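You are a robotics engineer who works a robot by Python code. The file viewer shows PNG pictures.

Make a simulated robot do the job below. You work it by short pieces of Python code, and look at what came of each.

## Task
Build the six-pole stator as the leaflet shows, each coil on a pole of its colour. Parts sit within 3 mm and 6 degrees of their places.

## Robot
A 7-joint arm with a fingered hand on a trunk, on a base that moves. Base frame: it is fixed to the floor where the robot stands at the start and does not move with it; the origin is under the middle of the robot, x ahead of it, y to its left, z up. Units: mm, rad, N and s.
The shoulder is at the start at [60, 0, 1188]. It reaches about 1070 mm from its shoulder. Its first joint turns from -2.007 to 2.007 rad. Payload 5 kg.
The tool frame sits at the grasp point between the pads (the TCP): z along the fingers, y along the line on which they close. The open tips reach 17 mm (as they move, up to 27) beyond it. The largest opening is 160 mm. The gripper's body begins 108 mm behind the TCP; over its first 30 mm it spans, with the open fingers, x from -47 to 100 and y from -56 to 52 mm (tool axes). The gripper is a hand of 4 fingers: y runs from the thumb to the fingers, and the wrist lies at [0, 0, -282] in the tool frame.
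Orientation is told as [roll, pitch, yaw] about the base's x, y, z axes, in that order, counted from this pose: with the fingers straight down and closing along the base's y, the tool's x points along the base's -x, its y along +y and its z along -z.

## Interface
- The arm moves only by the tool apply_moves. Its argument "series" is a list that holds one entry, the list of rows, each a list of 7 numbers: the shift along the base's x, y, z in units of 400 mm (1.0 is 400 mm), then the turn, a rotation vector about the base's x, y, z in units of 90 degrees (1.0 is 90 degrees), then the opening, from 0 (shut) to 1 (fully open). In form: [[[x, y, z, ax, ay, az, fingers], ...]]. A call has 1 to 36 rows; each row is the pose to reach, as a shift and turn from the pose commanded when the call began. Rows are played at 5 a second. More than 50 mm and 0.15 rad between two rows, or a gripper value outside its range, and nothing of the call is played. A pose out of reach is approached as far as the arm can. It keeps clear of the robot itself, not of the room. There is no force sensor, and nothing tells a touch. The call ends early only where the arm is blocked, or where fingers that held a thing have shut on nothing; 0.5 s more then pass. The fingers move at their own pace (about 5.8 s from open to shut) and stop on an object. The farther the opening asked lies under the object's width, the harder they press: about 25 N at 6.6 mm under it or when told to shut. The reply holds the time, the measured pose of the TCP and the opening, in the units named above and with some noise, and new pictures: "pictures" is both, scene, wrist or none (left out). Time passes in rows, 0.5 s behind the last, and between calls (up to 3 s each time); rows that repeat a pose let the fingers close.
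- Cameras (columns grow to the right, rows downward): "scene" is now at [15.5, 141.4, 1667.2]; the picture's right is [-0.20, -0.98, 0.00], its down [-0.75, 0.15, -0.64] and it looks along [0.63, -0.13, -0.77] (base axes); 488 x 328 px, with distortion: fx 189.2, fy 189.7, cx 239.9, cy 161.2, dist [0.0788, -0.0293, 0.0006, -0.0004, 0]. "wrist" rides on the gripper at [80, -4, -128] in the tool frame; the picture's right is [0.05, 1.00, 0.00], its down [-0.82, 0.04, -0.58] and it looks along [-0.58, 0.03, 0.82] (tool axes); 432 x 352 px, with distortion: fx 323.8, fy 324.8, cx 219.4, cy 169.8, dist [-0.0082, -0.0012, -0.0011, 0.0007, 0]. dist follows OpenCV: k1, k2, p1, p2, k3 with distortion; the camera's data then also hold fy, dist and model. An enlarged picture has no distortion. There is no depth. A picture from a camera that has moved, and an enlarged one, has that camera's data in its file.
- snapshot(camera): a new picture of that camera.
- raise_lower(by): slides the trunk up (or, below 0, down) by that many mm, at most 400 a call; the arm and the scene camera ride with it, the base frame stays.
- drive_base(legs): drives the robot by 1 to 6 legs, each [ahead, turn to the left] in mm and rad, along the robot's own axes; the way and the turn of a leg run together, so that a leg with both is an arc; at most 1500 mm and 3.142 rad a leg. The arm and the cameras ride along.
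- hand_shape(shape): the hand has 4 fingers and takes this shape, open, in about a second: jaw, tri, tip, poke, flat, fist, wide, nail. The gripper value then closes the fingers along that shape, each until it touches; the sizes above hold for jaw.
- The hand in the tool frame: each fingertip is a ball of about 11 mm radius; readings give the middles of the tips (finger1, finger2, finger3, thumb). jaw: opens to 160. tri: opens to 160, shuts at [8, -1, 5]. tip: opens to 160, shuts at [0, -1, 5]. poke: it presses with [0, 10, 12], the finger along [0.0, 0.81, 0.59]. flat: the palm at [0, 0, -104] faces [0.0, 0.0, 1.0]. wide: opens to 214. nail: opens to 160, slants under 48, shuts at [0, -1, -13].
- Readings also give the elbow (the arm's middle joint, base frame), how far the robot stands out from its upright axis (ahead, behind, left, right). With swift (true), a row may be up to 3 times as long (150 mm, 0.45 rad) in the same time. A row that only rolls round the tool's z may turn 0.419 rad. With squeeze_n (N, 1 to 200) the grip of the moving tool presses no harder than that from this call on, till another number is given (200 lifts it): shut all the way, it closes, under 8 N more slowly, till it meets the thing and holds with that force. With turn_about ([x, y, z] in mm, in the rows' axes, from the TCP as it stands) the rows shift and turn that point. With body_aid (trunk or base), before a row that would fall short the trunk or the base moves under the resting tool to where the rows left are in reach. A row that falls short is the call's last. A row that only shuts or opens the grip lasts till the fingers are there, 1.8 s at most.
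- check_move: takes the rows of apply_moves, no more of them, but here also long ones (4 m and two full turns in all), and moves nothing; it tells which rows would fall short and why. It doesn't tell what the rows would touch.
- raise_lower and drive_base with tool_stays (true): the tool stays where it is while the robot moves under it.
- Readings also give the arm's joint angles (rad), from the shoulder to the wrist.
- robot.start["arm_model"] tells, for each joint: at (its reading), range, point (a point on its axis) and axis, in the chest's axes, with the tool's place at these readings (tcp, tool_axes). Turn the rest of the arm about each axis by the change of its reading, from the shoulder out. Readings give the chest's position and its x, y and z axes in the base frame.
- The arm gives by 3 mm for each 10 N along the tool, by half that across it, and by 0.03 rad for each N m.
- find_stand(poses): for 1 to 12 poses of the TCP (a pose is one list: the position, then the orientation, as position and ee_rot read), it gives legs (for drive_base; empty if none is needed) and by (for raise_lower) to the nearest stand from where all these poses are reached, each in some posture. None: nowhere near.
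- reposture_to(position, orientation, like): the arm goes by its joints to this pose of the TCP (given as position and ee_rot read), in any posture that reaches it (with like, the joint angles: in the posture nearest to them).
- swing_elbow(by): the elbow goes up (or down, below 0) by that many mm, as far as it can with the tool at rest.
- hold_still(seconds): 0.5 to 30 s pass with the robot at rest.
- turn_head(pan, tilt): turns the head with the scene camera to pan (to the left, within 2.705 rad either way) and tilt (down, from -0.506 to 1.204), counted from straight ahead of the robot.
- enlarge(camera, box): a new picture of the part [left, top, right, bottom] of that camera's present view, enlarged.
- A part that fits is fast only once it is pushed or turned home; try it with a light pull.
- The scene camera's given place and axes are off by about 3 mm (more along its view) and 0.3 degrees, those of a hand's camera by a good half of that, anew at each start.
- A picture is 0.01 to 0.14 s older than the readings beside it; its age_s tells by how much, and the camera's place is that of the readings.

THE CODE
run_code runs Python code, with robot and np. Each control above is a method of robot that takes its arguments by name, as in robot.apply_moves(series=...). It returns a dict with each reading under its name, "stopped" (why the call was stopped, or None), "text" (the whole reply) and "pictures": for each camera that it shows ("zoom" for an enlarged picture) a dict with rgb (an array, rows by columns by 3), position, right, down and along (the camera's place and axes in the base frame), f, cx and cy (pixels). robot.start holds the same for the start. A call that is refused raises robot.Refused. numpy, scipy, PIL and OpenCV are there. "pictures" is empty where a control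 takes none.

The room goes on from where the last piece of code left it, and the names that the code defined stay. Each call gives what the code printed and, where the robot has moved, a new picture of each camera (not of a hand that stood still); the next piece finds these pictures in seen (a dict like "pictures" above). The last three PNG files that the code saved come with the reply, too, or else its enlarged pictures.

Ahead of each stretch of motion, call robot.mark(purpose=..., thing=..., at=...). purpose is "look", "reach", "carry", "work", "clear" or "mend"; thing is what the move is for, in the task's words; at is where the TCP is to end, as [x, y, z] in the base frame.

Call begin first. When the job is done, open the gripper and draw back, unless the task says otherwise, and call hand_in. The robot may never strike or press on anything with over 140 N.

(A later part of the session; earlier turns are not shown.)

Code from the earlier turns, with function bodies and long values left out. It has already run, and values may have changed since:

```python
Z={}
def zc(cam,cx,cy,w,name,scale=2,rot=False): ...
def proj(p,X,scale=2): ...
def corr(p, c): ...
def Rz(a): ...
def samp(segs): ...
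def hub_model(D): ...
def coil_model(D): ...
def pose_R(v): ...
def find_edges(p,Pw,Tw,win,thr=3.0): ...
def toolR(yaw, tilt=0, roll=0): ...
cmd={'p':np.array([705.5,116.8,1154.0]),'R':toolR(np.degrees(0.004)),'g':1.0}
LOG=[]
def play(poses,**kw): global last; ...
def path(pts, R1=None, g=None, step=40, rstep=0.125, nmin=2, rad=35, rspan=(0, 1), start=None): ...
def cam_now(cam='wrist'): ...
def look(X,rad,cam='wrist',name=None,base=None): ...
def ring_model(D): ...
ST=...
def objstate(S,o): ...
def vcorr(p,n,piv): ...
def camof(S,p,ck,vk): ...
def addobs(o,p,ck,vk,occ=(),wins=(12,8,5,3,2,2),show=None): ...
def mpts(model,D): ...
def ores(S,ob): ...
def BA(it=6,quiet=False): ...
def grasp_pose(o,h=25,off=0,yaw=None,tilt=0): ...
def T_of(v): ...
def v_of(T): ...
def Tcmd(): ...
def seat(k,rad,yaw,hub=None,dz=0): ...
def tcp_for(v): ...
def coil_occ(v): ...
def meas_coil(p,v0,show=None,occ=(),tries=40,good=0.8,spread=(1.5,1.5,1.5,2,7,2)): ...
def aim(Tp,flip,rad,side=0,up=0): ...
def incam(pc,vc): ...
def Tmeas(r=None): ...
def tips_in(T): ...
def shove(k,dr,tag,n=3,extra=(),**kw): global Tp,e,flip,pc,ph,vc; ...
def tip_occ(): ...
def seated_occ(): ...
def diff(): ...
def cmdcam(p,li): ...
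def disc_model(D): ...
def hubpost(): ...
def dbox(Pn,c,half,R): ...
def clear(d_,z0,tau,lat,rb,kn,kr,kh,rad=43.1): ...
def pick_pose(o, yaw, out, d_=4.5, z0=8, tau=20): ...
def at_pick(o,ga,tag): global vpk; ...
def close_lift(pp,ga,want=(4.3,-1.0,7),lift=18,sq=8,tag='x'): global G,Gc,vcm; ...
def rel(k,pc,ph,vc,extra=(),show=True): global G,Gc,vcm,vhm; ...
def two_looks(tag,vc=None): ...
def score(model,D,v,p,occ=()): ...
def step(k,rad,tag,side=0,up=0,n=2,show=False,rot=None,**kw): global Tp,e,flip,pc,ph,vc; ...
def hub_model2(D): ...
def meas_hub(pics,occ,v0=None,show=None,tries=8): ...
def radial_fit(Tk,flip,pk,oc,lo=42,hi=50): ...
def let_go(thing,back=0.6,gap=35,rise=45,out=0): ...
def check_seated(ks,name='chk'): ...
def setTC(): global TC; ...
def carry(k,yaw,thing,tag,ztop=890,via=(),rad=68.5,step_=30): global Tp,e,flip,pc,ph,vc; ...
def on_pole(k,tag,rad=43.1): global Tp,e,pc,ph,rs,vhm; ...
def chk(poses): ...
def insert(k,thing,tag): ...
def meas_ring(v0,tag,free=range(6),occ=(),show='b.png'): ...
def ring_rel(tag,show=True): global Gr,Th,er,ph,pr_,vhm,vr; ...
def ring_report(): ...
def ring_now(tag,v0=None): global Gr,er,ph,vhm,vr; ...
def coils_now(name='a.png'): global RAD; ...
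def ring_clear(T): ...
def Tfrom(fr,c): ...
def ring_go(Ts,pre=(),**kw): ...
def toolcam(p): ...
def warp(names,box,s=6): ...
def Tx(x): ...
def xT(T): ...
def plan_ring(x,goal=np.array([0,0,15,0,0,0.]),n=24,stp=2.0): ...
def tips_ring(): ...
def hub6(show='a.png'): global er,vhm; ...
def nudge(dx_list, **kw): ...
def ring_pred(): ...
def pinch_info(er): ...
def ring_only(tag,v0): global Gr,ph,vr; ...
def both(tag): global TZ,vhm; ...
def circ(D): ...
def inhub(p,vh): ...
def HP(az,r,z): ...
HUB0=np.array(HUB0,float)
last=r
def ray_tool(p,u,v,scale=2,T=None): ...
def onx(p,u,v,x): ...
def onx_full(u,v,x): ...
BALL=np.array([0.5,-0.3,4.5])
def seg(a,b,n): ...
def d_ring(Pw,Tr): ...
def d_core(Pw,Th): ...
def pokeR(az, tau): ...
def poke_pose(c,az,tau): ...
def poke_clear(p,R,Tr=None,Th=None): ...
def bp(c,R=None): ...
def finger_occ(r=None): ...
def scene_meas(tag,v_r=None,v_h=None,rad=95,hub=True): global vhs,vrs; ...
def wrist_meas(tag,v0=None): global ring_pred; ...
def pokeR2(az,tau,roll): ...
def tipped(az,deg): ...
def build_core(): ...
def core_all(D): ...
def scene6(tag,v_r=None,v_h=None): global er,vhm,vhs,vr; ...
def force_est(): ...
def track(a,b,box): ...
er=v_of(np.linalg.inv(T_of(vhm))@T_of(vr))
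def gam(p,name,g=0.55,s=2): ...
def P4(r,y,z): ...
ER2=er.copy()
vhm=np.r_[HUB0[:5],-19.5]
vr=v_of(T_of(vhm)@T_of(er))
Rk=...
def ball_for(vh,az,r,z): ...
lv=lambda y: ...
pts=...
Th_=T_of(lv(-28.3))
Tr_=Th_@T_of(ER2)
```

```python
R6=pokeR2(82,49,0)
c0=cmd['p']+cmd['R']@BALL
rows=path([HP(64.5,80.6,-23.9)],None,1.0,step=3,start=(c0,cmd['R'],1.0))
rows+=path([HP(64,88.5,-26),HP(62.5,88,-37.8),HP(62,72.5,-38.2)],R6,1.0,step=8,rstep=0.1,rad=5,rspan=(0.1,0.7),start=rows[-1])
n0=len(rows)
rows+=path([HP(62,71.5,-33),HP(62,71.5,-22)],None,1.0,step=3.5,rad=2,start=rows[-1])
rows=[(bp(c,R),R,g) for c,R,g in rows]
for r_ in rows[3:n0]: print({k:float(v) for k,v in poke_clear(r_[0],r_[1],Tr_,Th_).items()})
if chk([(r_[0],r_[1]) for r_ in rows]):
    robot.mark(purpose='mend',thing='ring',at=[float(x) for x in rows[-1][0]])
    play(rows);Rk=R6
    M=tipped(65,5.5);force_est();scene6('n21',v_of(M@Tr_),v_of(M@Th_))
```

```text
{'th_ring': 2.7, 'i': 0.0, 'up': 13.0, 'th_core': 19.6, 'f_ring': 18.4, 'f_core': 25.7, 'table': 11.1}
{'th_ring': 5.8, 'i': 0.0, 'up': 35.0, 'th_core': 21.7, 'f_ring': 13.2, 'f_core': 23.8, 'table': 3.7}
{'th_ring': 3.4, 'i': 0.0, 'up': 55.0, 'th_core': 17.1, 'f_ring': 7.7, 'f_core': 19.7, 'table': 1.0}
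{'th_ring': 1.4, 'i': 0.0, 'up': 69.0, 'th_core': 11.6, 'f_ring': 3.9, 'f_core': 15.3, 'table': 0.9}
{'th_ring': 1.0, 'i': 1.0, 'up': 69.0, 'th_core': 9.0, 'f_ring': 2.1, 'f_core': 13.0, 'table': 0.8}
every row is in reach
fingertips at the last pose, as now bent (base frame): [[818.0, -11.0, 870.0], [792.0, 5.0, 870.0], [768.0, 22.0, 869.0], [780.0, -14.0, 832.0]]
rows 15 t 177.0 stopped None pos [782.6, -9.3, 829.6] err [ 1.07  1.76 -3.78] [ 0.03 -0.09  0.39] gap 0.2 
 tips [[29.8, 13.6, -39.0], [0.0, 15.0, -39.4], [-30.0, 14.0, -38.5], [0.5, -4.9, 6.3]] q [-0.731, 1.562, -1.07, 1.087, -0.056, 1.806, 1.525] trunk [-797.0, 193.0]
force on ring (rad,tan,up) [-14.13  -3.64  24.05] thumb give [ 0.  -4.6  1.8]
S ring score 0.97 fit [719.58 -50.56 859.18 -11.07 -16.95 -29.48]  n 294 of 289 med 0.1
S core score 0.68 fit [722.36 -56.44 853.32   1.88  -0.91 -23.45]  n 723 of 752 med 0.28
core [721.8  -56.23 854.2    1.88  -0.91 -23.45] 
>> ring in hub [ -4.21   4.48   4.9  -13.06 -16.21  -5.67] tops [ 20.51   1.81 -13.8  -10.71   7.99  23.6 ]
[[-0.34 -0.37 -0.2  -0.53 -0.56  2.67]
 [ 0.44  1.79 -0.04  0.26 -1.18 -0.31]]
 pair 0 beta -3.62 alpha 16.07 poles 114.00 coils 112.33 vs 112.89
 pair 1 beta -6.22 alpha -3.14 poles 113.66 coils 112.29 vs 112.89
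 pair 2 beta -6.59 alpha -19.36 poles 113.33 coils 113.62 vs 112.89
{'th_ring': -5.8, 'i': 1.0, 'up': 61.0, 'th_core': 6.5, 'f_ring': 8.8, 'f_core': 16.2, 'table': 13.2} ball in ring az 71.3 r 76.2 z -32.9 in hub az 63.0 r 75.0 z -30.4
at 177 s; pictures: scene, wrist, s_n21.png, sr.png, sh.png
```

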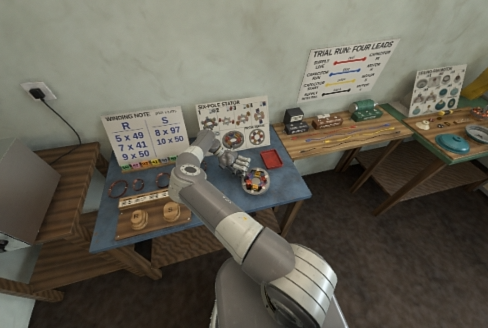

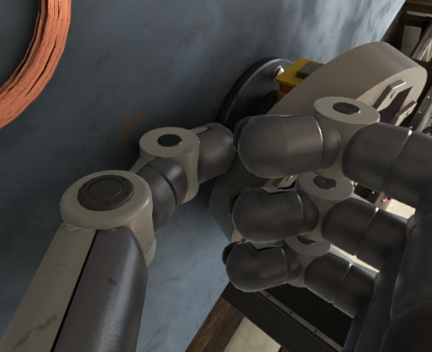

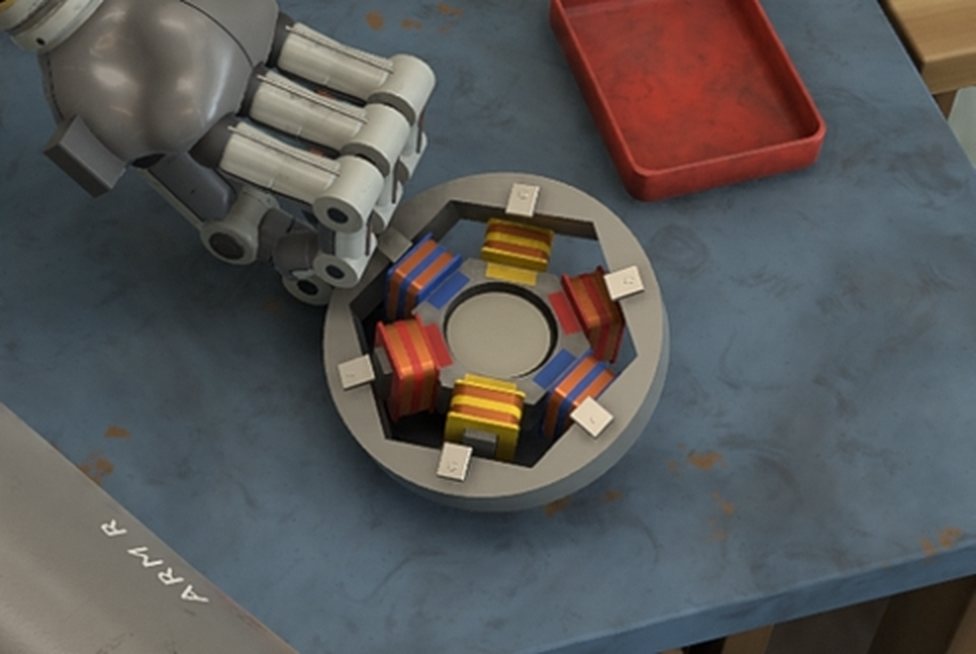

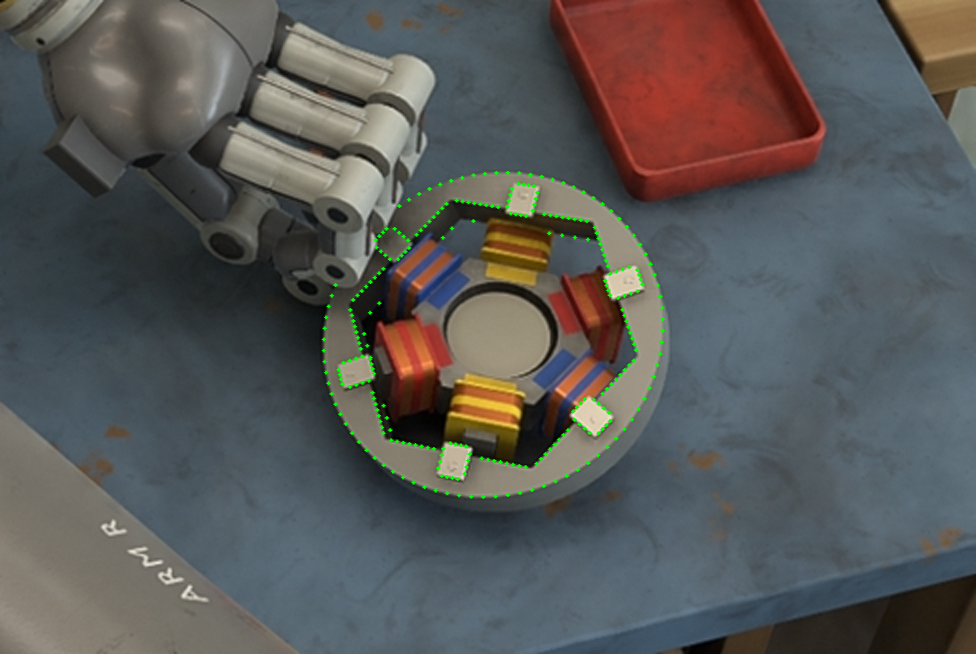

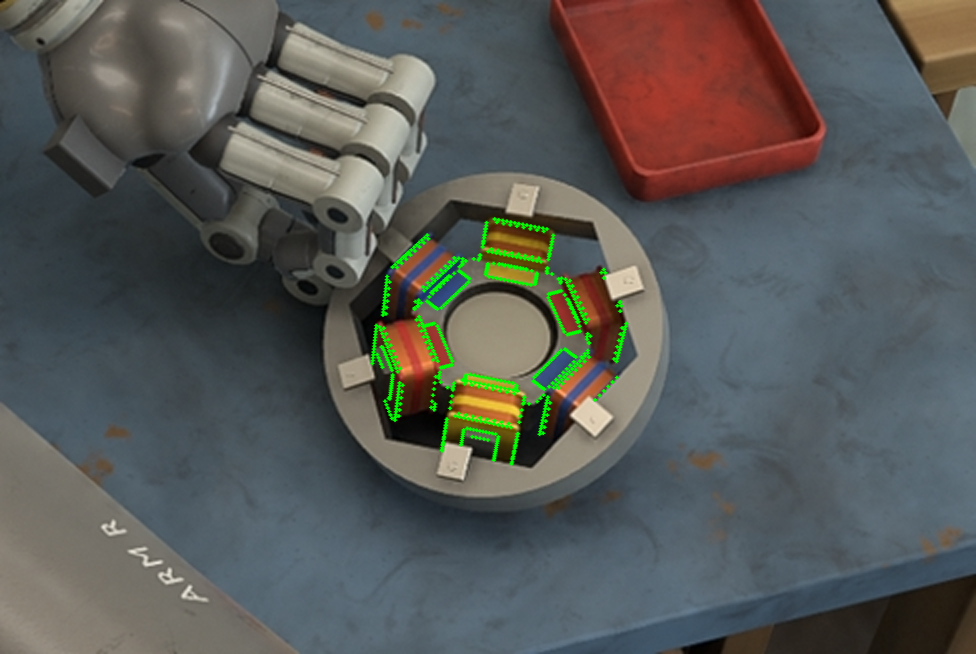

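```python
for r_,z_ in ((73,-20),(74,-18),(74.5,-16),(75,-14),(75,-12)):
    tgt=bp(HP(62.5,r_,z_))
    robot.mark(purpose='mend',thing='ring',at=[float(x) for x in tgt])
    play(path([tgt],Rk,1.0,step=1.8))
    force_est();scene6('n22')
    if er[3]>-10.5 or LOG[-1][2][2]<-11 or last['stopped'] or tips_in(T_of(vr))[3][2]>-28: break
```

```text
rows 2 t 177.7 stopped None pos [781.9, -11.4, 830.7] err [-0.48 -1.73 -4.68] [ 0.03 -0.09  0.39] gap 0.2 
 tips [[29.8, 13.6, -39.0], [0.0, 15.0, -39.4], [-30.0, 14.0, -38.5], [0.2, 0.5, 4.1]] q [-0.731, 1.56, -1.072, 1.091, -0.058, 1.805, 1.524] trunk [-797.0, 193.0]
force on ring (rad,tan,up) [-0.26  6.07 22.56] thumb give [-0.3  0.8 -0.4]
S ring score 0.98 fit [718.84 -51.21 860.95  -8.3  -17.99 -29.29]  n 293 of 288 med 0.09
S core score 0.65 fit [722.19 -56.96 854.61   4.28  -2.27 -22.76]  n 719 of 748 med 0.27
core [721.4  -56.67 855.84   4.28  -2.27 -22.76] 
>> ring in hub [ -4.27   4.42   4.97 -12.89 -16.14  -5.69] tops [ 20.51   1.99 -13.56 -10.58   7.94  23.49]
[[-0.41 -0.19 -0.17 -0.45 -0.49  2.54]
 [ 0.36  1.7   0.05  0.31 -1.1  -0.33]]
 pair 0 beta -3.67 alpha 16.00 poles 114.01 coils 112.34 vs 112.89
 pair 1 beta -6.22 alpha -3.03 poles 113.63 coils 112.22 vs 112.89
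 pair 2 beta -6.61 alpha -19.18 poles 113.39 coils 113.62 vs 112.89
{'th_ring': -1.5, 'i': 2.0, 'up': 64.0, 'th_core': 5.7, 'f_ring': 4.4, 'f_core': 13.4, 'table': 14.3} ball in ring az 69.5 r 71.5 z -32.7 in hub az 61.7 r 71.3 z -23.8
rows 2 t 178.2 stopped None pos [781.7, -10.2, 834.2] err [-1.49 -1.12 -3.18] [ 0.03 -0.09  0.39] gap 0.2 
 tips [[29.8, 13.6, -39.0], [0.0, 15.0, -39.4], [-30.0, 14.0, -38.5], [-0.6, -0.3, 5.3]] q [-0.733, 1.557, -1.072, 1.093, -0.061, 1.806, 1.522] trunk [-797.0, 193.0]
force on ring (rad,tan,up) [ 5.06 -0.45 14.6 ] thumb give [-1.1  0.   0.8]
S ring score 0.98 fit [718.69 -51.42 861.2   -8.16 -17.94 -29.27]  n 297 of 293 med 0.09
S core score 0.66 fit [721.27 -56.91 855.96   4.42  -2.09 -22.67]  n 719 of 747 med 0.28
core [721.08 -56.84 856.25   4.42  -2.09 -22.67] 
>> ring in hub [ -4.12   4.46   4.77 -12.86 -16.29  -5.75] tops [ 20.46   1.89 -13.8  -10.91   7.65  23.34]
[[-0.36 -0.31 -0.17 -0.54 -0.61  2.39]
 [ 0.44  1.8  -0.05  0.16 -1.21 -0.3 ]]
 pair 0 beta -3.71 alpha 16.15 poles 113.99 coils 112.37 vs 112.89
 pair 1 beta -6.26 alpha -2.93 poles 113.61 coils 112.18 vs 112.89
 pair 2 beta -6.69 alpha -19.22 poles 113.37 coils 113.65 vs 112.89
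{'th_ring': -4.7, 'i': 1.0, 'up': 69.0, 'th_core': 5.5, 'f_ring': 7.5, 'f_core': 16.1, 'table': 17.8} ball in ring az 70.2 r 71.6 z -30.5 in hub az 63.1 r 71.2 z -21.7
rows 2 t 179.1 stopped None pos [783.3, -11.0, 835.2] err [-0.29 -2.22 -4.18] [ 0.03 -0.09  0.39] gap 0.2 
 tips [[29.8, 13.6, -39.0], [0.0, 15.0, -39.4], [-30.0, 14.0, -38.5], [-0.5, -2.0, 5.4]] q [-0.733, 1.555, -1.073, 1.093, -0.061, 1.806, 1.522] trunk [-797.0, 193.0]
force on ring (rad,tan,up) [ 0.89  9.51 19.46] thumb give [-1.  -1.7  0.9]
S ring score 0.96 fit [718.67 -51.42 861.26  -8.   -17.97 -29.22]  n 297 of 294 med 0.09
S core score 0.65 fit [721.36 -56.94 855.84   4.49  -2.16 -22.62]  n 722 of 747 med 0.28
core [721.1  -56.84 856.24   4.49  -2.16 -22.62] 
>> ring in hub [ -4.14   4.45   4.84 -12.78 -16.25  -5.75] tops [ 20.5    2.01 -13.64 -10.81   7.68  23.33]
[[-0.32 -0.18 -0.16 -0.51 -0.6   2.38]
 [ 0.44  1.79  0.02  0.14 -1.19 -0.3 ]]
 pair 0 beta -3.72 alpha 16.12 poles 114.00 coils 112.37 vs 112.89
 pair 1 beta -6.25 alpha -2.88 poles 113.60 coils 112.15 vs 112.89
 pair 2 beta -6.68 alpha -19.14 poles 113.40 coils 113.65 vs 112.89
{'th_ring': -4.7, 'i': 1.0, 'up': 66.0, 'th_core': 5.7, 'f_ring': 8.2, 'f_core': 16.3, 'table': 18.8} ball in ring az 69.2 r 73.3 z -31.6 in hub az 62.1 r 73.0 z -22.1
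rows 2 t 180.0 stopped None pos [782.9, -10.4, 834.6] err [-1.09 -1.91 -6.78] [ 0.03 -0.09  0.39] gap 0.2 
 tips [[29.8, 13.6, -39.0], [0.0, 15.0, -39.4], [-30.0, 14.0, -38.5], [-0.2, -3.0, 5.4]] q [-0.731, 1.553, -1.073, 1.093, -0.063, 1.808, 1.52] trunk [-797.0, 193.0]
force on ring (rad,tan,up) [-0.31  3.14 32.73] thumb give [-0.7 -2.7  0.9]
S ring score 0.97 fit [718.77 -51.47 861.22  -7.93 -18.01 -29.22]  n 297 of 294 med 0.08
S core score 0.64 fit [721.36 -56.92 855.97   4.57  -2.21 -22.61]  n 714 of 746 med 0.29
core [721.1  -56.82 856.37   4.57  -2.21 -22.61] 
>> ring in hub [ -4.03   4.42   4.67 -12.8  -16.26  -5.73] tops [ 20.33   1.82 -13.84 -10.99   7.52  23.17]
[[-0.28 -0.37 -0.22 -0.58 -0.63  2.2 ]
 [ 0.5   1.82 -0.04  0.16 -1.29 -0.22]]
 pair 0 beta -3.71 alpha 16.12 poles 114.00 coils 112.37 vs 112.89
 pair 1 beta -6.23 alpha -2.89 poles 113.60 coils 112.15 vs 112.89
 pair 2 beta -6.67 alpha -19.15 poles 113.39 coils 113.64 vs 112.89
{'th_ring': -4.3, 'i': 1.0, 'up': 67.0, 'th_core': 6.1, 'f_ring': 7.8, 'f_core': 16.2, 'table': 18.2} ball in ring az 70.1 r 74.1 z -32.7 in hub az 62.6 r 73.8 z -23.4
rows 2 t 180.9 stopped None pos [782.7, -10.4, 834.6] err [-1.29 -1.91 -8.78] [ 0.17 -0.18  0.33] gap 0.2 
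 tips [[29.8, 13.6, -39.0], [0.0, 15.0, -39.4], [-30.0, 14.0, -38.5], [0.4, -1.6, 4.7]] q [-0.735, 1.552, -1.072, 1.098, -0.061, 1.806, 1.52] trunk [-797.0, 193.0]
force on ring (rad,tan,up) [-2.56  1.17 43.01] thumb give [-0.1 -1.3  0.2]
S ring score 0.96 fit [718.69 -51.56 861.31  -7.84 -17.95 -29.14]  n 296 of 294 med 0.09
S core score 0.65 fit [721.21 -56.95 856.16   4.71  -2.17 -22.46]  n 711 of 746 med 0.27
core [721.04 -56.88 856.42   4.71  -2.17 -22.46] 
>> ring in hub [ -4.03   4.41   4.7  -12.85 -16.25  -5.79] tops [ 20.35   1.81 -13.84 -10.95   7.59  23.24]
[[-0.29 -0.38 -0.25 -0.58 -0.62  2.29]
 [ 0.48  1.8  -0.05  0.15 -1.22 -0.22]]
 pair 0 beta -3.76 alpha 16.11 poles 114.00 coils 112.39 vs 112.89
 pair 1 beta -6.30 alpha -2.93 poles 113.61 coils 112.20 vs 112.89
 pair 2 beta -6.72 alpha -19.19 poles 113.38 coils 113.66 vs 112.89
{'th_ring': -4.2, 'i': 1.0, 'up': 67.0, 'th_core': 6.1, 'f_ring': 7.6, 'f_core': 16.0, 'table': 18.2} ball in ring az 69.2 r 73.7 z -31.6 in hub az 62.1 r 73.5 z -21.9
at 181 s; pictures: scene, wrist, s_n22.png, sr.png, sh.png
```

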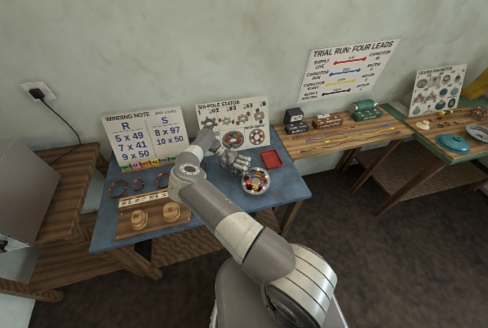

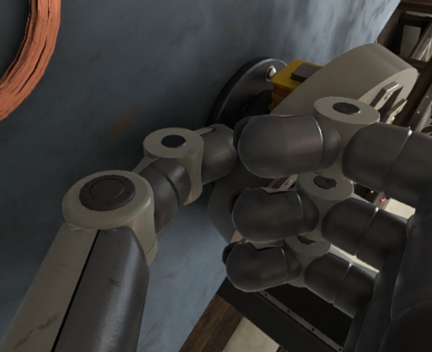

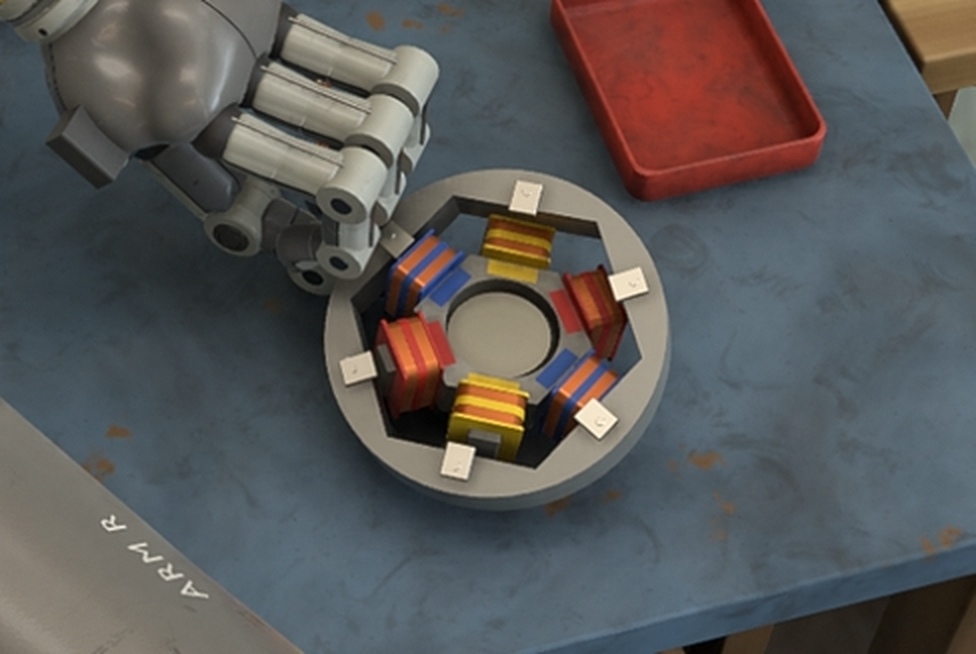

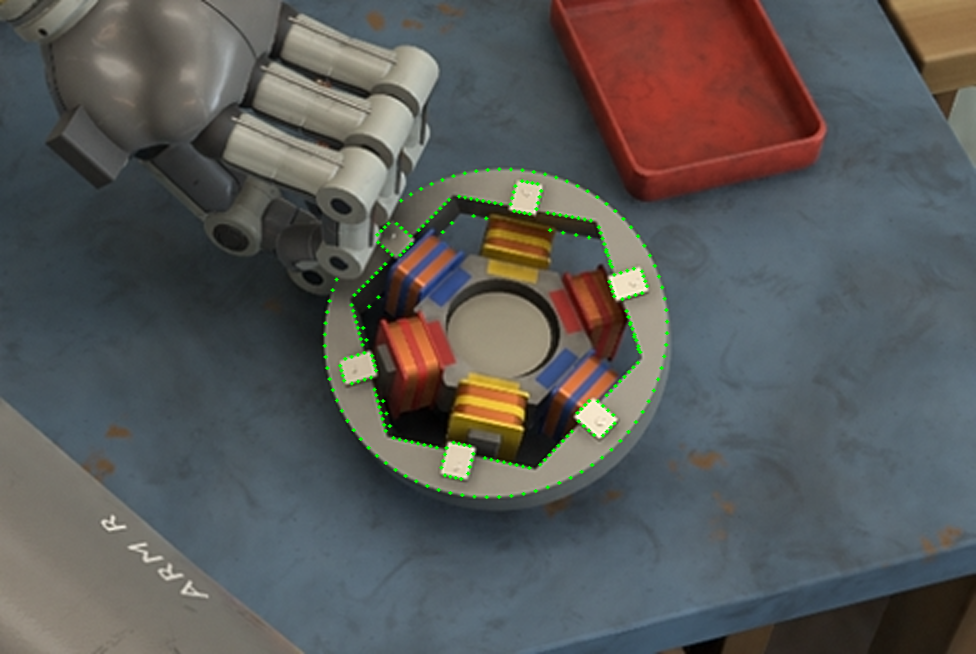

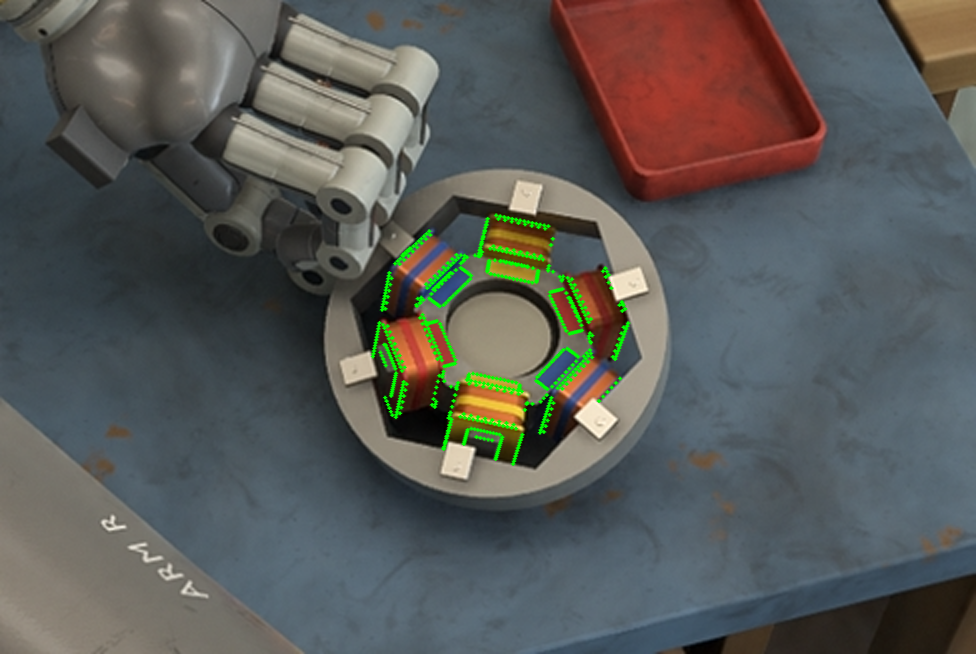

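```python
Te=T_of(ER2);Re=Te[:3,:3]
fn=lambda j:Re@Rz(60*j)[:,0]
def edge_n(j):
    e=Re@Rz(60*j)[:,1];n=np.cross(e,[0,0,1]);return n/np.linalg.norm(n)
CT=[('A',Rz(60)@[55.9,-6.65,-14],edge_n(1)),('B',Rz(240)@[55.9,-6.65,0],fn(4)),
    ('C',Rz(120)@[52.1,-15,-30],fn(2)),('D',Rz(300)@[52.1,-15,8],fn(5)),
    ('E',np.array([55.9,6.65,0]),np.array([0.55,0,0.83])),('T3',Rz(180)@[55.9,-6.65,-8],edge_n(3)),('T2',Rz(120)@[55.9,-6.65,-12],edge_n(2)),
    ('T4',Rz(240)@[54,-15,8],Re[:,2])]
CP=np.array([c[1] for c in CT]);CN=np.array([c[2] for c in CT])
def Jm(p): return np.c_[np.eye(3),-np.array([[0,-p[2],p[1]],[p[2],0,-p[0]],[-p[1],p[0],0]])/60]
JC=np.array([Jm(p) for p in CP])
def release(loads,mu,k,N0,gaps=(0.15,0.1,0.1,0.0),Fmax=160,n=5000):
    L=np.array([Jm(p).T@(d/np.linalg.norm(d)) for p,d in loads]);m=len(L);G=Jm((Te@[0,0,-11,1])[:3]).T@[0,0,-10]
    g0=np.r_[-N0[0]/k,-N0[0]/k,-N0[1]/k,-N0[1]/k,gaps];u=np.zeros((m,6));v=np.zeros((m,6));ft=np.zeros((m,8,3));out=np.full(m,np.inf)
    for it in range(n):
        F=max(0,(it-300)/(n-300))*Fmax
        d=np.einsum('cij,mj->mci',JC,u);dd=np.einsum('cij,mj->mci',JC,v)
        N=k*np.maximum(0,-(g0+(d*CN).sum(2)));ft-=k*(dd-(dd*CN).sum(2)[...,None]*CN);s=np.linalg.norm(ft,axis=2);ft*=np.minimum(1,mu*N/np.maximum(s,1e-9))[...,None]
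        W=np.einsum('cij,mci->mj',JC,N[...,None]*CN+ft)+G+F*L
        v=0.7*v+W/(k*12);v[np.isfinite(out)]=0;u+=v
        out=np.where(np.isinf(out)&((u*L).sum(1)>3),F,out)
    return out
def hookpt(az,z=-22,r=73): return (Te@np.r_[Rz(az+8)@[r,0,z],1])[:3]
names=[];loads=[]
for az in(60,75,90,105,120,150,180):
    for t in(0,0.8): names.append('%d/%s'%(az,t));loads.append((hookpt(az),Rz(az)@[0,t,1.]))
names+=['yaw+','dn120','dn150','dn200','dn240','dn300','dn330','up330','up20'];loads+=[(hookpt(60),Rz(60)@[0,1.,0])]+[(hookpt(a,0),np.array([0,0,-1.])) for a in(120,150,200,240,300,330)]+[(hookpt(a),np.array([0,0,1.])) for a in(330,20)]
print(' '*22+' '.join('%7s'%n_ for n_ in names))
for mu in(0.3,0.6):
    for k in(600,3000):
        for N0 in((100,0),(100,50),(50,100),(0,100)):
            N0=np.array(N0)*0.3/mu*1.3
            print('%.1f %5d %4d %4d    '%(mu,k,*N0),' '.join('%7.0f'%x for x in release(loads,mu,k,N0)))
```

```text
60/0  60/0.8    75/0  75/0.8    90/0  90/0.8   105/0 105/0.8   120/0 120/0.8   150/0 150/0.8   180/0 180/0.8    yaw+   dn120   dn150   dn200   dn240   dn300   dn330   up330    up20
0.3   600  130    0          35      35      33      35      30      34      28      33      27      35      30      49      44     116      66      30      29      63     inf      57      75      28      33
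0.3   600  130   65          52      47      51      48      51      50      50      53      49      58      55      77      73     120      72      49      48      90     inf     103     138      38      43
0.3   600   65  130          59      51      58      52      59      54      61      58      65      64      65      80      80      91      63      67      69     113     inf     141     inf      43      47
0.3   600    0  130          53      45      51      46      51      47      53      49      52      53      53      60      72      66      47      58      60     108     inf     135     inf      38      43
0.3  3000  130    0          49      46      47      48      46      48      44      48      43      51      47      70      77     inf      76      61      60     110     inf     107     124      45      48
0.3  3000  130   65          64      56      62      56      62      59      62      64      61      65      63      86      95     inf      81      72      72     130     inf     135     inf      53      57
0.3  3000   65  130          74      60      71      60      70      62      72      66      74      69      81      83     108     inf      73      86      88     inf     inf     inf     inf      59      66
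0.3  3000    0  130          70      55      66      56      64      56      65      56      67      58      73      77     109     142      60      75      76     156     inf     inf     inf      56      63
0.6   600   65    0          40      40      36      39      32      37      30      37      30      40      33     inf      56     inf      81      41      40      76     inf      67      91      30      34
0.6   600   65   32          57      50      55      52      55      55      52      57      51      63      56     inf     106     inf      84      50      49      89     inf      99     129      39      43
0.6   600   32   65          62      51      61      55      62      60      65      71      68      78      69     inf     107     inf      72      69      70     118     inf     136     inf      42      47
0.6   600    0   65          59      43      56      47      55      54      55      62      57      68      57     inf      95     inf      67      62      62     113     inf     131     inf      38      43
0.6  3000   65    0          56      51      53      54      51      55      48      54      46      61      54     inf     inf     inf      98      75      73     120     inf     123     149      45      51
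0.6  3000   65   32          72      59      68      61      68      64      64      63      59      69      63     inf     inf     inf     100      78      75     131     inf     141     inf      52      58
0.6  3000   32   65          85      60      80      64      77      69      76      75      76      79      84     inf     inf     inf      91      87      87     158     inf     inf     inf      57      63
0.6  3000    0   65          86      54      80      58      73      63      68      67      72      77      83     inf     inf     inf      87      78      77     154     inf     inf     inf      54      60
at 181 s; pictures: none, as the robot has not moved
```

```python
for az_,z_ in ((66,-11.5),(67.2,-10),(68,-8.5),(68.7,-7)):
    tgt=bp(HP(az_,74.5,z_))
    robot.mark(purpose='mend',thing='ring',at=[float(x) for x in tgt])
    play(path([tgt],Rk,1.0,step=2.5))
    force_est();scene6('n23')
    if er[3]>-10.5 or er[5]>-4.5 or last['stopped'] or tips_in(T_of(vr))[3][2]>-28: break
```

```text
rows 2 t 181.8 stopped None pos [780.9, -9.3, 835.4] err [ 0.1  -4.11 -8.48] [ 0.01 -0.01  0.45] gap 0.2 
 tips [[29.8, 13.6, -39.0], [0.0, 15.0, -39.4], [-30.0, 14.0, -38.5], [0.4, -1.6, 4.7]] q [-0.74, 1.55, -1.072, 1.105, -0.061, 1.801, 1.52] trunk [-797.0, 193.0]
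force on ring (rad,tan,up) [-2.43 18.08 39.75] thumb give [-0.1 -1.3  0.2]
S ring score 0.94 fit [717.9  -51.57 862.32  -7.54 -17.69 -28.71]  n 294 of 295 med 0.11
S core score 0.65 fit [720.63 -56.94 856.84   5.1   -2.08 -21.99]  n 709 of 746 med 0.27
core [720.84 -57.02 856.53   5.1   -2.08 -21.99] 
>> ring in hub [ -4.55   4.46   5.59 -12.92 -16.12  -5.79] tops [ 21.12   2.58 -12.94  -9.93   8.61  24.13]
[[-0.37 -0.21 -0.06 -0.36 -0.29  3.19]
 [ 0.21  1.57 -0.16  0.39 -0.97 -0.19]]
 pair 0 beta -3.77 alpha 15.98 poles 114.03 coils 112.37 vs 112.89
 pair 1 beta -6.32 alpha -3.07 poles 113.65 coils 112.28 vs 112.89
 pair 2 beta -6.70 alpha -19.19 poles 113.38 coils 113.65 vs 112.89
{'th_ring': -4.1, 'i': 1.0, 'up': 68.0, 'th_core': 5.3, 'f_ring': 7.5, 'f_core': 16.9, 'table': 19.0} ball in ring az 69.9 r 73.5 z -31.7 in hub az 63.7 r 72.7 z -21.1
rows 2 t 182.4 stopped None pos [780.6, -8.8, 835.7] err [ 0.81 -4.8  -9.68] [ 0.01 -0.01  0.56] gap 0.2 
 tips [[29.8, 13.6, -39.0], [0.0, 15.0, -39.4], [-30.0, 14.0, -38.5], [0.4, -1.6, 4.7]] q [-0.742, 1.548, -1.072, 1.108, -0.061, 1.801, 1.52] trunk [-797.0, 193.0]
force on ring (rad,tan,up) [-5.39 23.92 45.74] thumb give [-0.1 -1.3  0.2]
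S ring score 0.95 fit [717.92 -51.64 862.4   -7.42 -17.59 -28.49]  n 294 of 295 med 0.1
S core score 0.65 fit [721.39 -57.19 855.85   5.2   -2.14 -21.78]  n 709 of 743 med 0.29
core [721.06 -57.07 856.36   5.2   -2.14 -21.78] 
>> ring in hub [ -4.71   4.41   5.84 -12.92 -15.96  -5.77] tops [ 21.22   2.75 -12.63  -9.54   8.93  24.31]
[[-0.49 -0.35  0.03 -0.19 -0.17  3.36]
 [ 0.11  1.46 -0.06  0.5  -0.8  -0.23]]
 pair 0 beta -3.76 alpha 15.82 poles 114.06 coils 112.35 vs 112.89
 pair 1 beta -6.31 alpha -3.14 poles 113.66 coils 112.31 vs 112.89
 pair 2 beta -6.65 alpha -19.11 poles 113.40 coils 113.63 vs 112.89
{'th_ring': -4.3, 'i': 1.0, 'up': 68.0, 'th_core': 5.1, 'f_ring': 7.7, 'f_core': 17.4, 'table': 19.3} ball in ring az 70.0 r 73.5 z -31.5 in hub az 64.1 r 72.7 z -20.8
rows 2 t 183.4 stopped None pos [780.5, -4.6, 847.2] err [ 1.39 -1.38  0.32] [-0.09 -0.15  0.39] gap 0.2 
 tips [[29.8, 13.6, -39.0], [0.0, 15.0, -39.4], [-30.0, 14.0, -38.5], [0.2, 14.7, -5.0]] q [-0.75, 1.534, -1.075, 1.112, -0.075, 1.819, 1.513] trunk [-797.0, 193.0]
force on ring (rad,tan,up) [-0.48 15.22 -1.38] thumb give [-0.3 15.  -9.5]
S ring score 0.36 fit [755.95 -72.81 790.38  -2.5  -23.67 -30.74]  n 132 of 218 med 0.29
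S core score 0.54 fit [722.8  -56.17 852.54  -0.33   0.13 -20.75]  n 793 of 898 med 0.32
core [722.2  -55.95 853.48  -0.33   0.13 -20.75] 
>> ring in hub [ 37.68  -3.45 -63.04  -2.14 -23.75 -10.06] tops [-40.33 -53.46 -76.16 -85.75 -72.62 -49.92]
[[34.01 44.75 60.75 63.98 51.65 32.89]
 [32.95 35.38 49.77 56.22 40.96 27.14]]
 pair 0 beta -8.73 alpha 23.74 poles 111.55 coils 113.92 vs 112.89
 pair 1 beta -8.02 alpha 9.78 poles 114.60 coils 115.76 vs 112.89
 pair 2 beta -11.99 alpha -13.45 poles 113.97 coils 114.09 vs 112.89
{'th_ring': 44.8, 'i': 0.0, 'up': -66.0, 'th_core': 6.4, 'f_ring': 72.9, 'f_core': 32.0, 'table': 30.8} ball in ring az 75.2 r 64.2 z 73.5 in hub az 66.2 r 72.0 z 9.4
at 183 s; pictures: scene, wrist, s_n23.png, sr.png, sh.png
```

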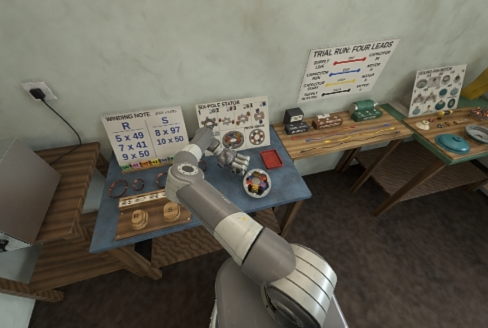

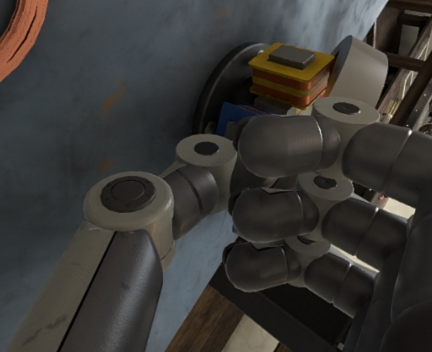

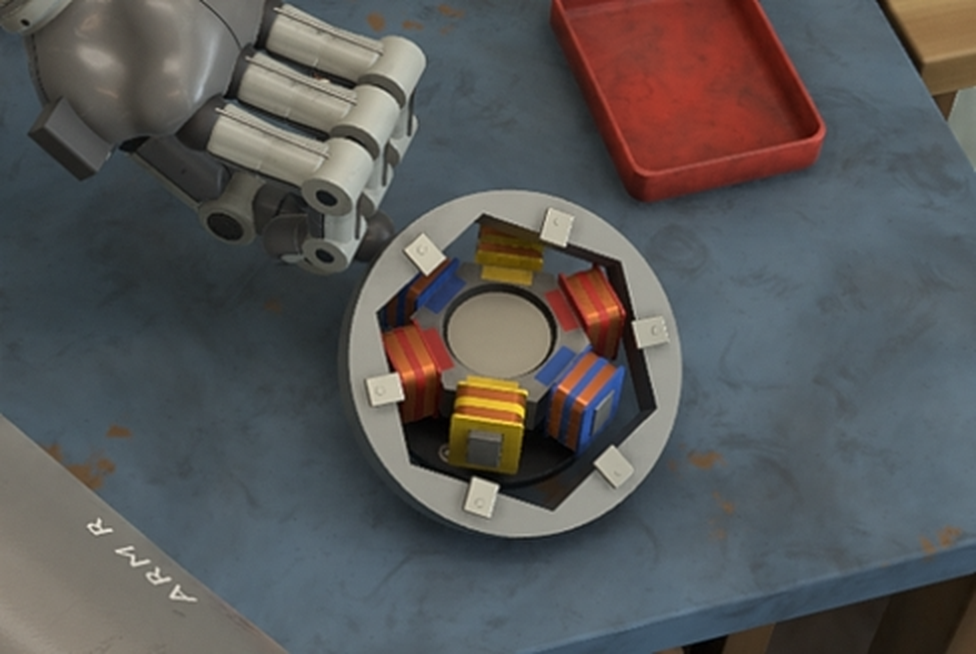

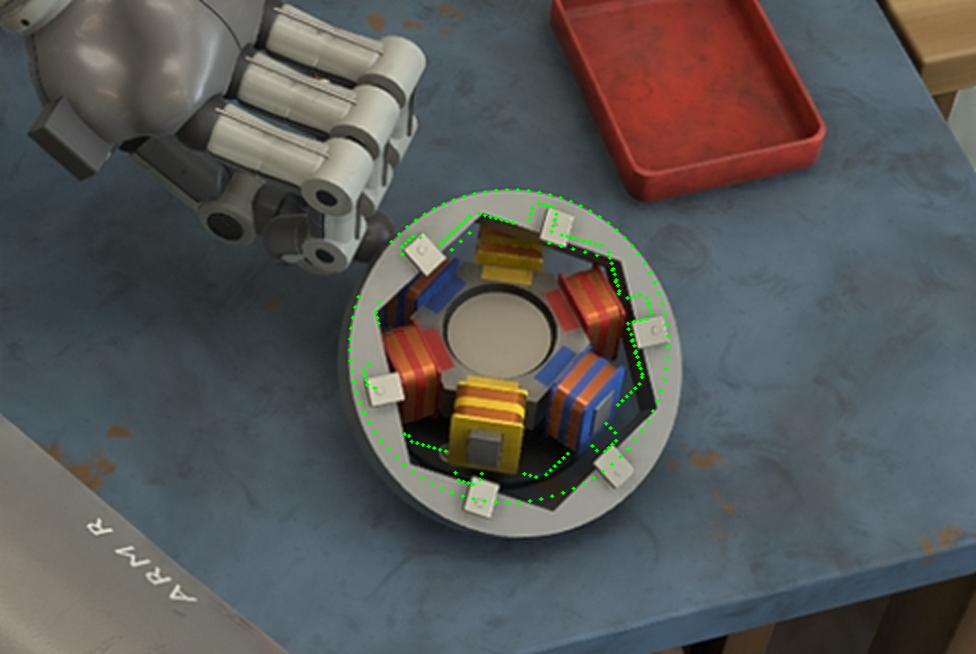

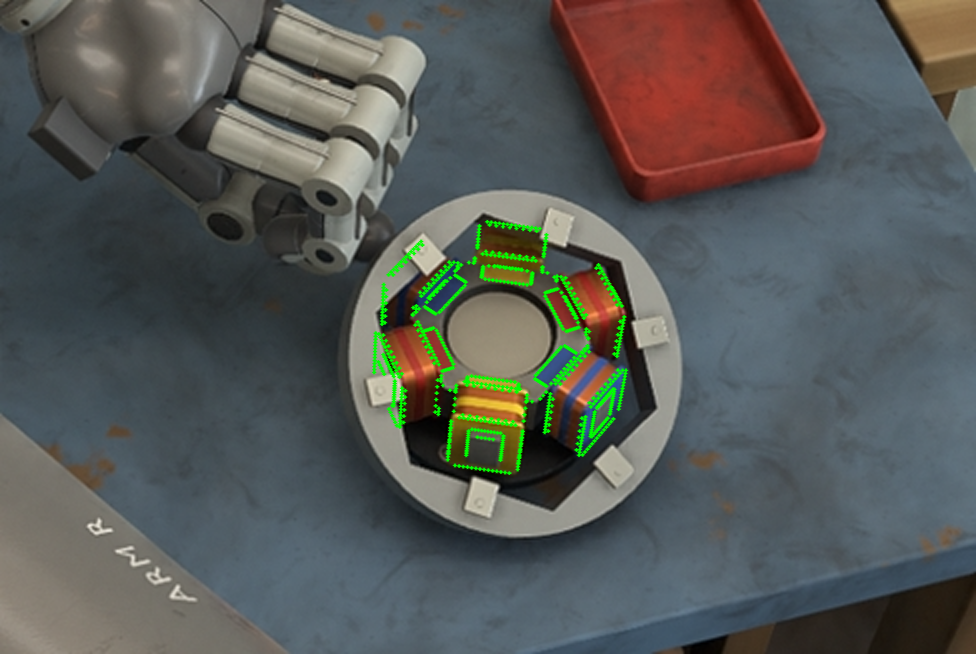

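```python
from scipy.optimize import least_squares
uv=np.array([(557,226),(424,254),(384,390),(481,497),(614,467),(651,332)],float);q=corr(Z['s_n23'],ST['cs'])
TB=np.array([Rz(60*k)@[60.6,0,2.5] for k in range(6)])
s=least_squares(lambda v:(proj(q,TB@pose_R(v).T+v[:3])-uv).ravel(),np.array([710,-65,860,20,-15,-30.]));print(s.x,np.abs(s.fun).max())
scene6('n24',s.x,lv(-20.7))
T=T_of(vr);a=np.radians(np.arange(0,360,5));Pb=np.c_[74.05*np.cos(a),74.05*np.sin(a),0*a-21.93]@T[:3,:3].T+T[:3,3];i=Pb[:,2].argmin();print('lowest',Pb[i],np.degrees(a[i]),'tilt',np.degrees(np.arccos(T[2,2])))
gam(zc('wrist',290,130,220,'k0'),'k1.png',0.7)
```

```text
[701.85 -58.39 858.9   17.78 -24.67 -25.82] 0.748527298850945
S ring score 0.97 fit [703.77 -59.01 856.18  18.3  -24.16 -25.59]  n 304 of 304 med 0.11
S core score 0.59 fit [722.35 -55.95 853.31  -0.28   0.12 -20.73]  n 745 of 784 med 0.3
core [722.07 -55.85 853.74  -0.28   0.12 -20.73] 
>> ring in hub [-16.01  -9.45   2.36  18.59 -24.25  -4.9 ] tops [ 25.11  28.84   6.09 -20.4  -24.13  -1.38]
[[ 7.08  8.6  -0.87  8.13  7.71  0.38]
 [-2.08 -0.37  0.41  7.22  6.51  2.64]]
 pair 0 beta -8.30 alpha 23.79 poles 111.56 coils 113.82 vs 112.89
 pair 1 beta -1.51 alpha 28.01 poles 109.05 coils 113.72 vs 112.89
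 pair 2 beta -3.86 alpha 3.79 poles 113.69 coils 108.27 vs 112.89
{'th_ring': 18.5, 'i': 0.0, 'up': 58.0, 'th_core': 6.4, 'f_ring': 14.0, 'f_core': 31.7, 'table': 30.8} ball in ring az 61.8 r 80.9 z -36.7 in hub az 66.2 r 72.0 z 9.4
lowest [651.46 -66.88 799.91] 215.0 tilt 30.306700625131338
at 183 s; pictures: sh.png, k0.png, k1.png
```

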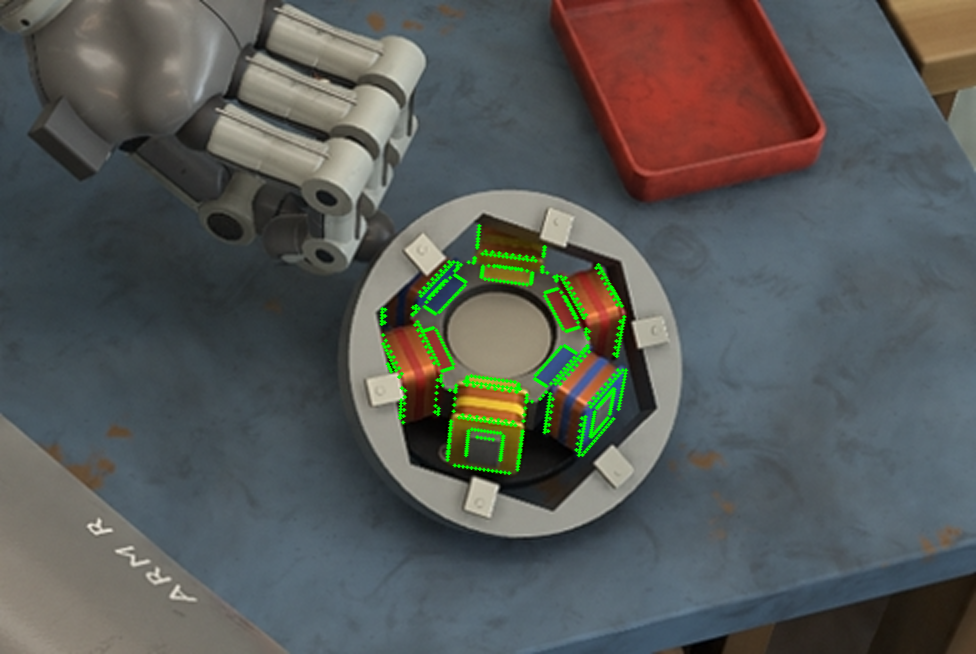

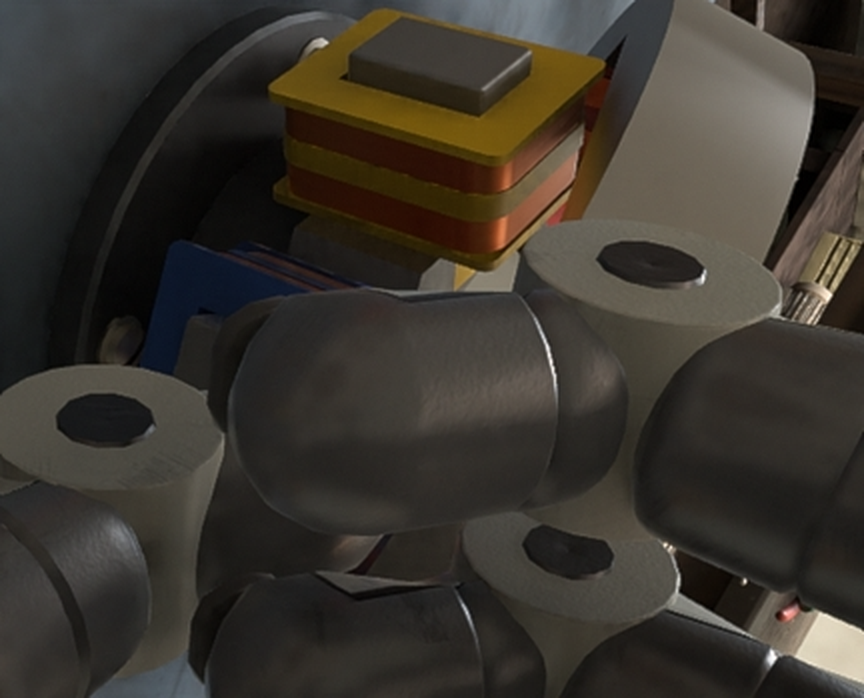

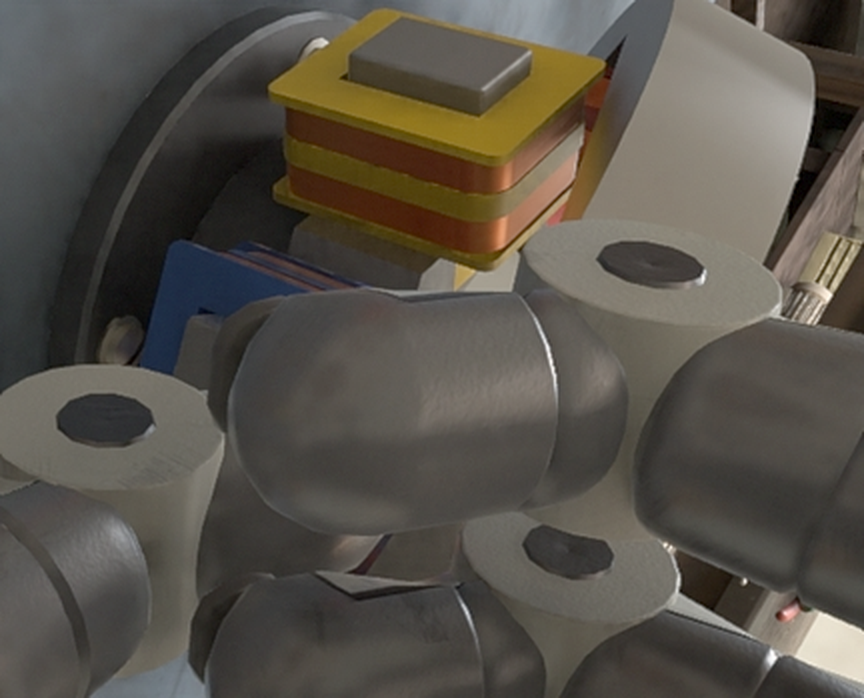

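```python
vhm=lv(-20.73);vr=vr+[-0.6,0.2,0.8,0,0,0];er=v_of(np.linalg.inv(T_of(vhm))@T_of(vr));ER3=er.copy();ST['hub'][3]=-20.73
R7=pokeR(160,12)
c0=cmd['p']+cmd['R']@BALL
rows=path([HP(78,98,22),HP(125,82,58),HP(225,72,48),HP(245.7,71.5,17)],R7,1.0,step=30,rstep=0.14,rad=25,rspan=(0.12,0.97),start=(c0,cmd['R'],1.0))
rows=[(bp(c,R),R,g) for c,R,g in rows]
cl=[poke_clear(r_[0],r_[1]) for r_ in rows]
for c_ in cl[::2]+cl[-1:]: print({k:float(v) for k,v in c_.items()})
if min(min(c_['th_ring'],c_['f_ring'],c_['th_core'],c_['f_core']) for c_ in cl)>3 and chk([(r_[0],r_[1]) for r_ in rows]):
    robot.mark(purpose='mend',thing='blue coil',at=[float(x) for x in rows[-1][0]])
    play(rows);Rk=R7
    wrist_meas('n25');pinch_info(er);RADk=dict(RAD);coils_now('c.png')
    print('ball',Rz(-240)@tips_in(T_of(vhm))[3])
```

```text
{'th_ring': 17.3, 'i': 0.0, 'up': 52.0, 'th_core': 8.2, 'f_ring': 17.9, 'f_core': 37.3, 'table': 33.6}
{'th_ring': 15.2, 'i': 0.0, 'up': 22.0, 'th_core': 18.0, 'f_ring': 33.4, 'f_core': 53.1, 'table': 46.1}
{'th_ring': 17.6, 'i': 0.0, 'up': -23.0, 'th_core': 28.2, 'f_ring': 48.6, 'f_core': 70.0, 'table': 66.0}
{'th_ring': 12.3, 'i': 0.0, 'up': -34.0, 'th_core': 32.5, 'f_ring': 53.0, 'f_core': 75.9, 'table': 82.2}
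{'th_ring': 23.9, 'i': 0.0, 'up': -64.0, 'th_core': 39.4, 'f_ring': 55.6, 'f_core': 80.0, 'table': 95.0}
{'th_ring': 33.5, 'i': 0.0, 'up': -62.0, 'th_core': 33.5, 'f_ring': 52.7, 'f_core': 74.0, 'table': 92.6}
{'th_ring': 55.0, 'i': 0.0, 'up': -69.0, 'th_core': 30.1, 'f_ring': 62.1, 'f_core': 72.4, 'table': 89.5}
{'th_ring': 47.4, 'i': 0.0, 'up': -79.0, 'th_core': 22.7, 'f_ring': 63.2, 'f_core': 64.7, 'table': 80.3}
{'th_ring': 30.1, 'i': 0.0, 'up': -83.0, 'th_core': 10.7, 'f_ring': 48.3, 'f_core': 49.9, 'table': 64.7}
{'th_ring': 22.2, 'i': 0.0, 'up': -76.0, 'th_core': 6.0, 'f_ring': 40.4, 'f_core': 41.4, 'table': 56.0}
{'th_ring': 22.2, 'i': 0.0, 'up': -76.0, 'th_core': 6.0, 'f_ring': 40.4, 'f_core': 41.4, 'table': 56.0}
every row is in reach
fingertips at the last pose, as now bent (base frame): [[691.0, -84.0, 915.0], [670.0, -106.0, 915.0], [648.0, -126.0, 915.0], [675.0, -111.0, 881.0]]
rows 19 t 187.7 stopped None pos [664.9, -101.5, 872.7] err [-0.97 -0.73 -0.96] [ 0.3  -0.11 -0.02] gap 0.2 
 tips [[29.8, 13.6, -39.0], [0.0, 15.0, -39.4], [-30.0, 14.0, -38.5], [-0.2, 1.3, 4.0]] q [-0.22, 0.555, -0.41, 2.281, 0.379, 0.227, 0.218] trunk [-797.0, 193.0]
ring score 0.79 fit [701.3  -57.51 857.65  18.81 -24.11 -25.66]  n 126 of 273 med 0.11
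hub score 0.92 fit [721.   -54.59 854.25   1.73   0.8  -20.9 ]  n 96 of 223 med 0.1
>> ring in hub [-17.4   -9.66   3.45  17.07 -25.1   -4.24] tops [ 27.02  29.12   5.55 -20.12 -22.22   1.35]
[[ 8.75  8.99 -0.51  9.09  9.01  0.5 ]
 [-0.65 -0.22  1.02  8.03  7.05  3.35]]
tips in ring [11.33 23.54 37.09 39.41]
 pair 0 beta -7.48 alpha 24.70 poles 111.19 coils 113.48 vs 112.89
 pair 1 beta -0.70 alpha 27.07 poles 109.44 coils 113.60 vs 112.89
 pair 2 beta -3.66 alpha 2.13 poles 113.23 coils 107.24 vs 112.89
0 radial 42.30 score 0.00
1 radial 42.30 score 0.00
2 radial 42.30 score 0.00
3 radial 43.15 score 0.77
4 radial 45.75 score 0.66
5 radial 43.05 score 0.44
ball [72.84  2.71 16.28]
at 188 s; pictures: scene, wrist, b.png, a.png, c.png
```

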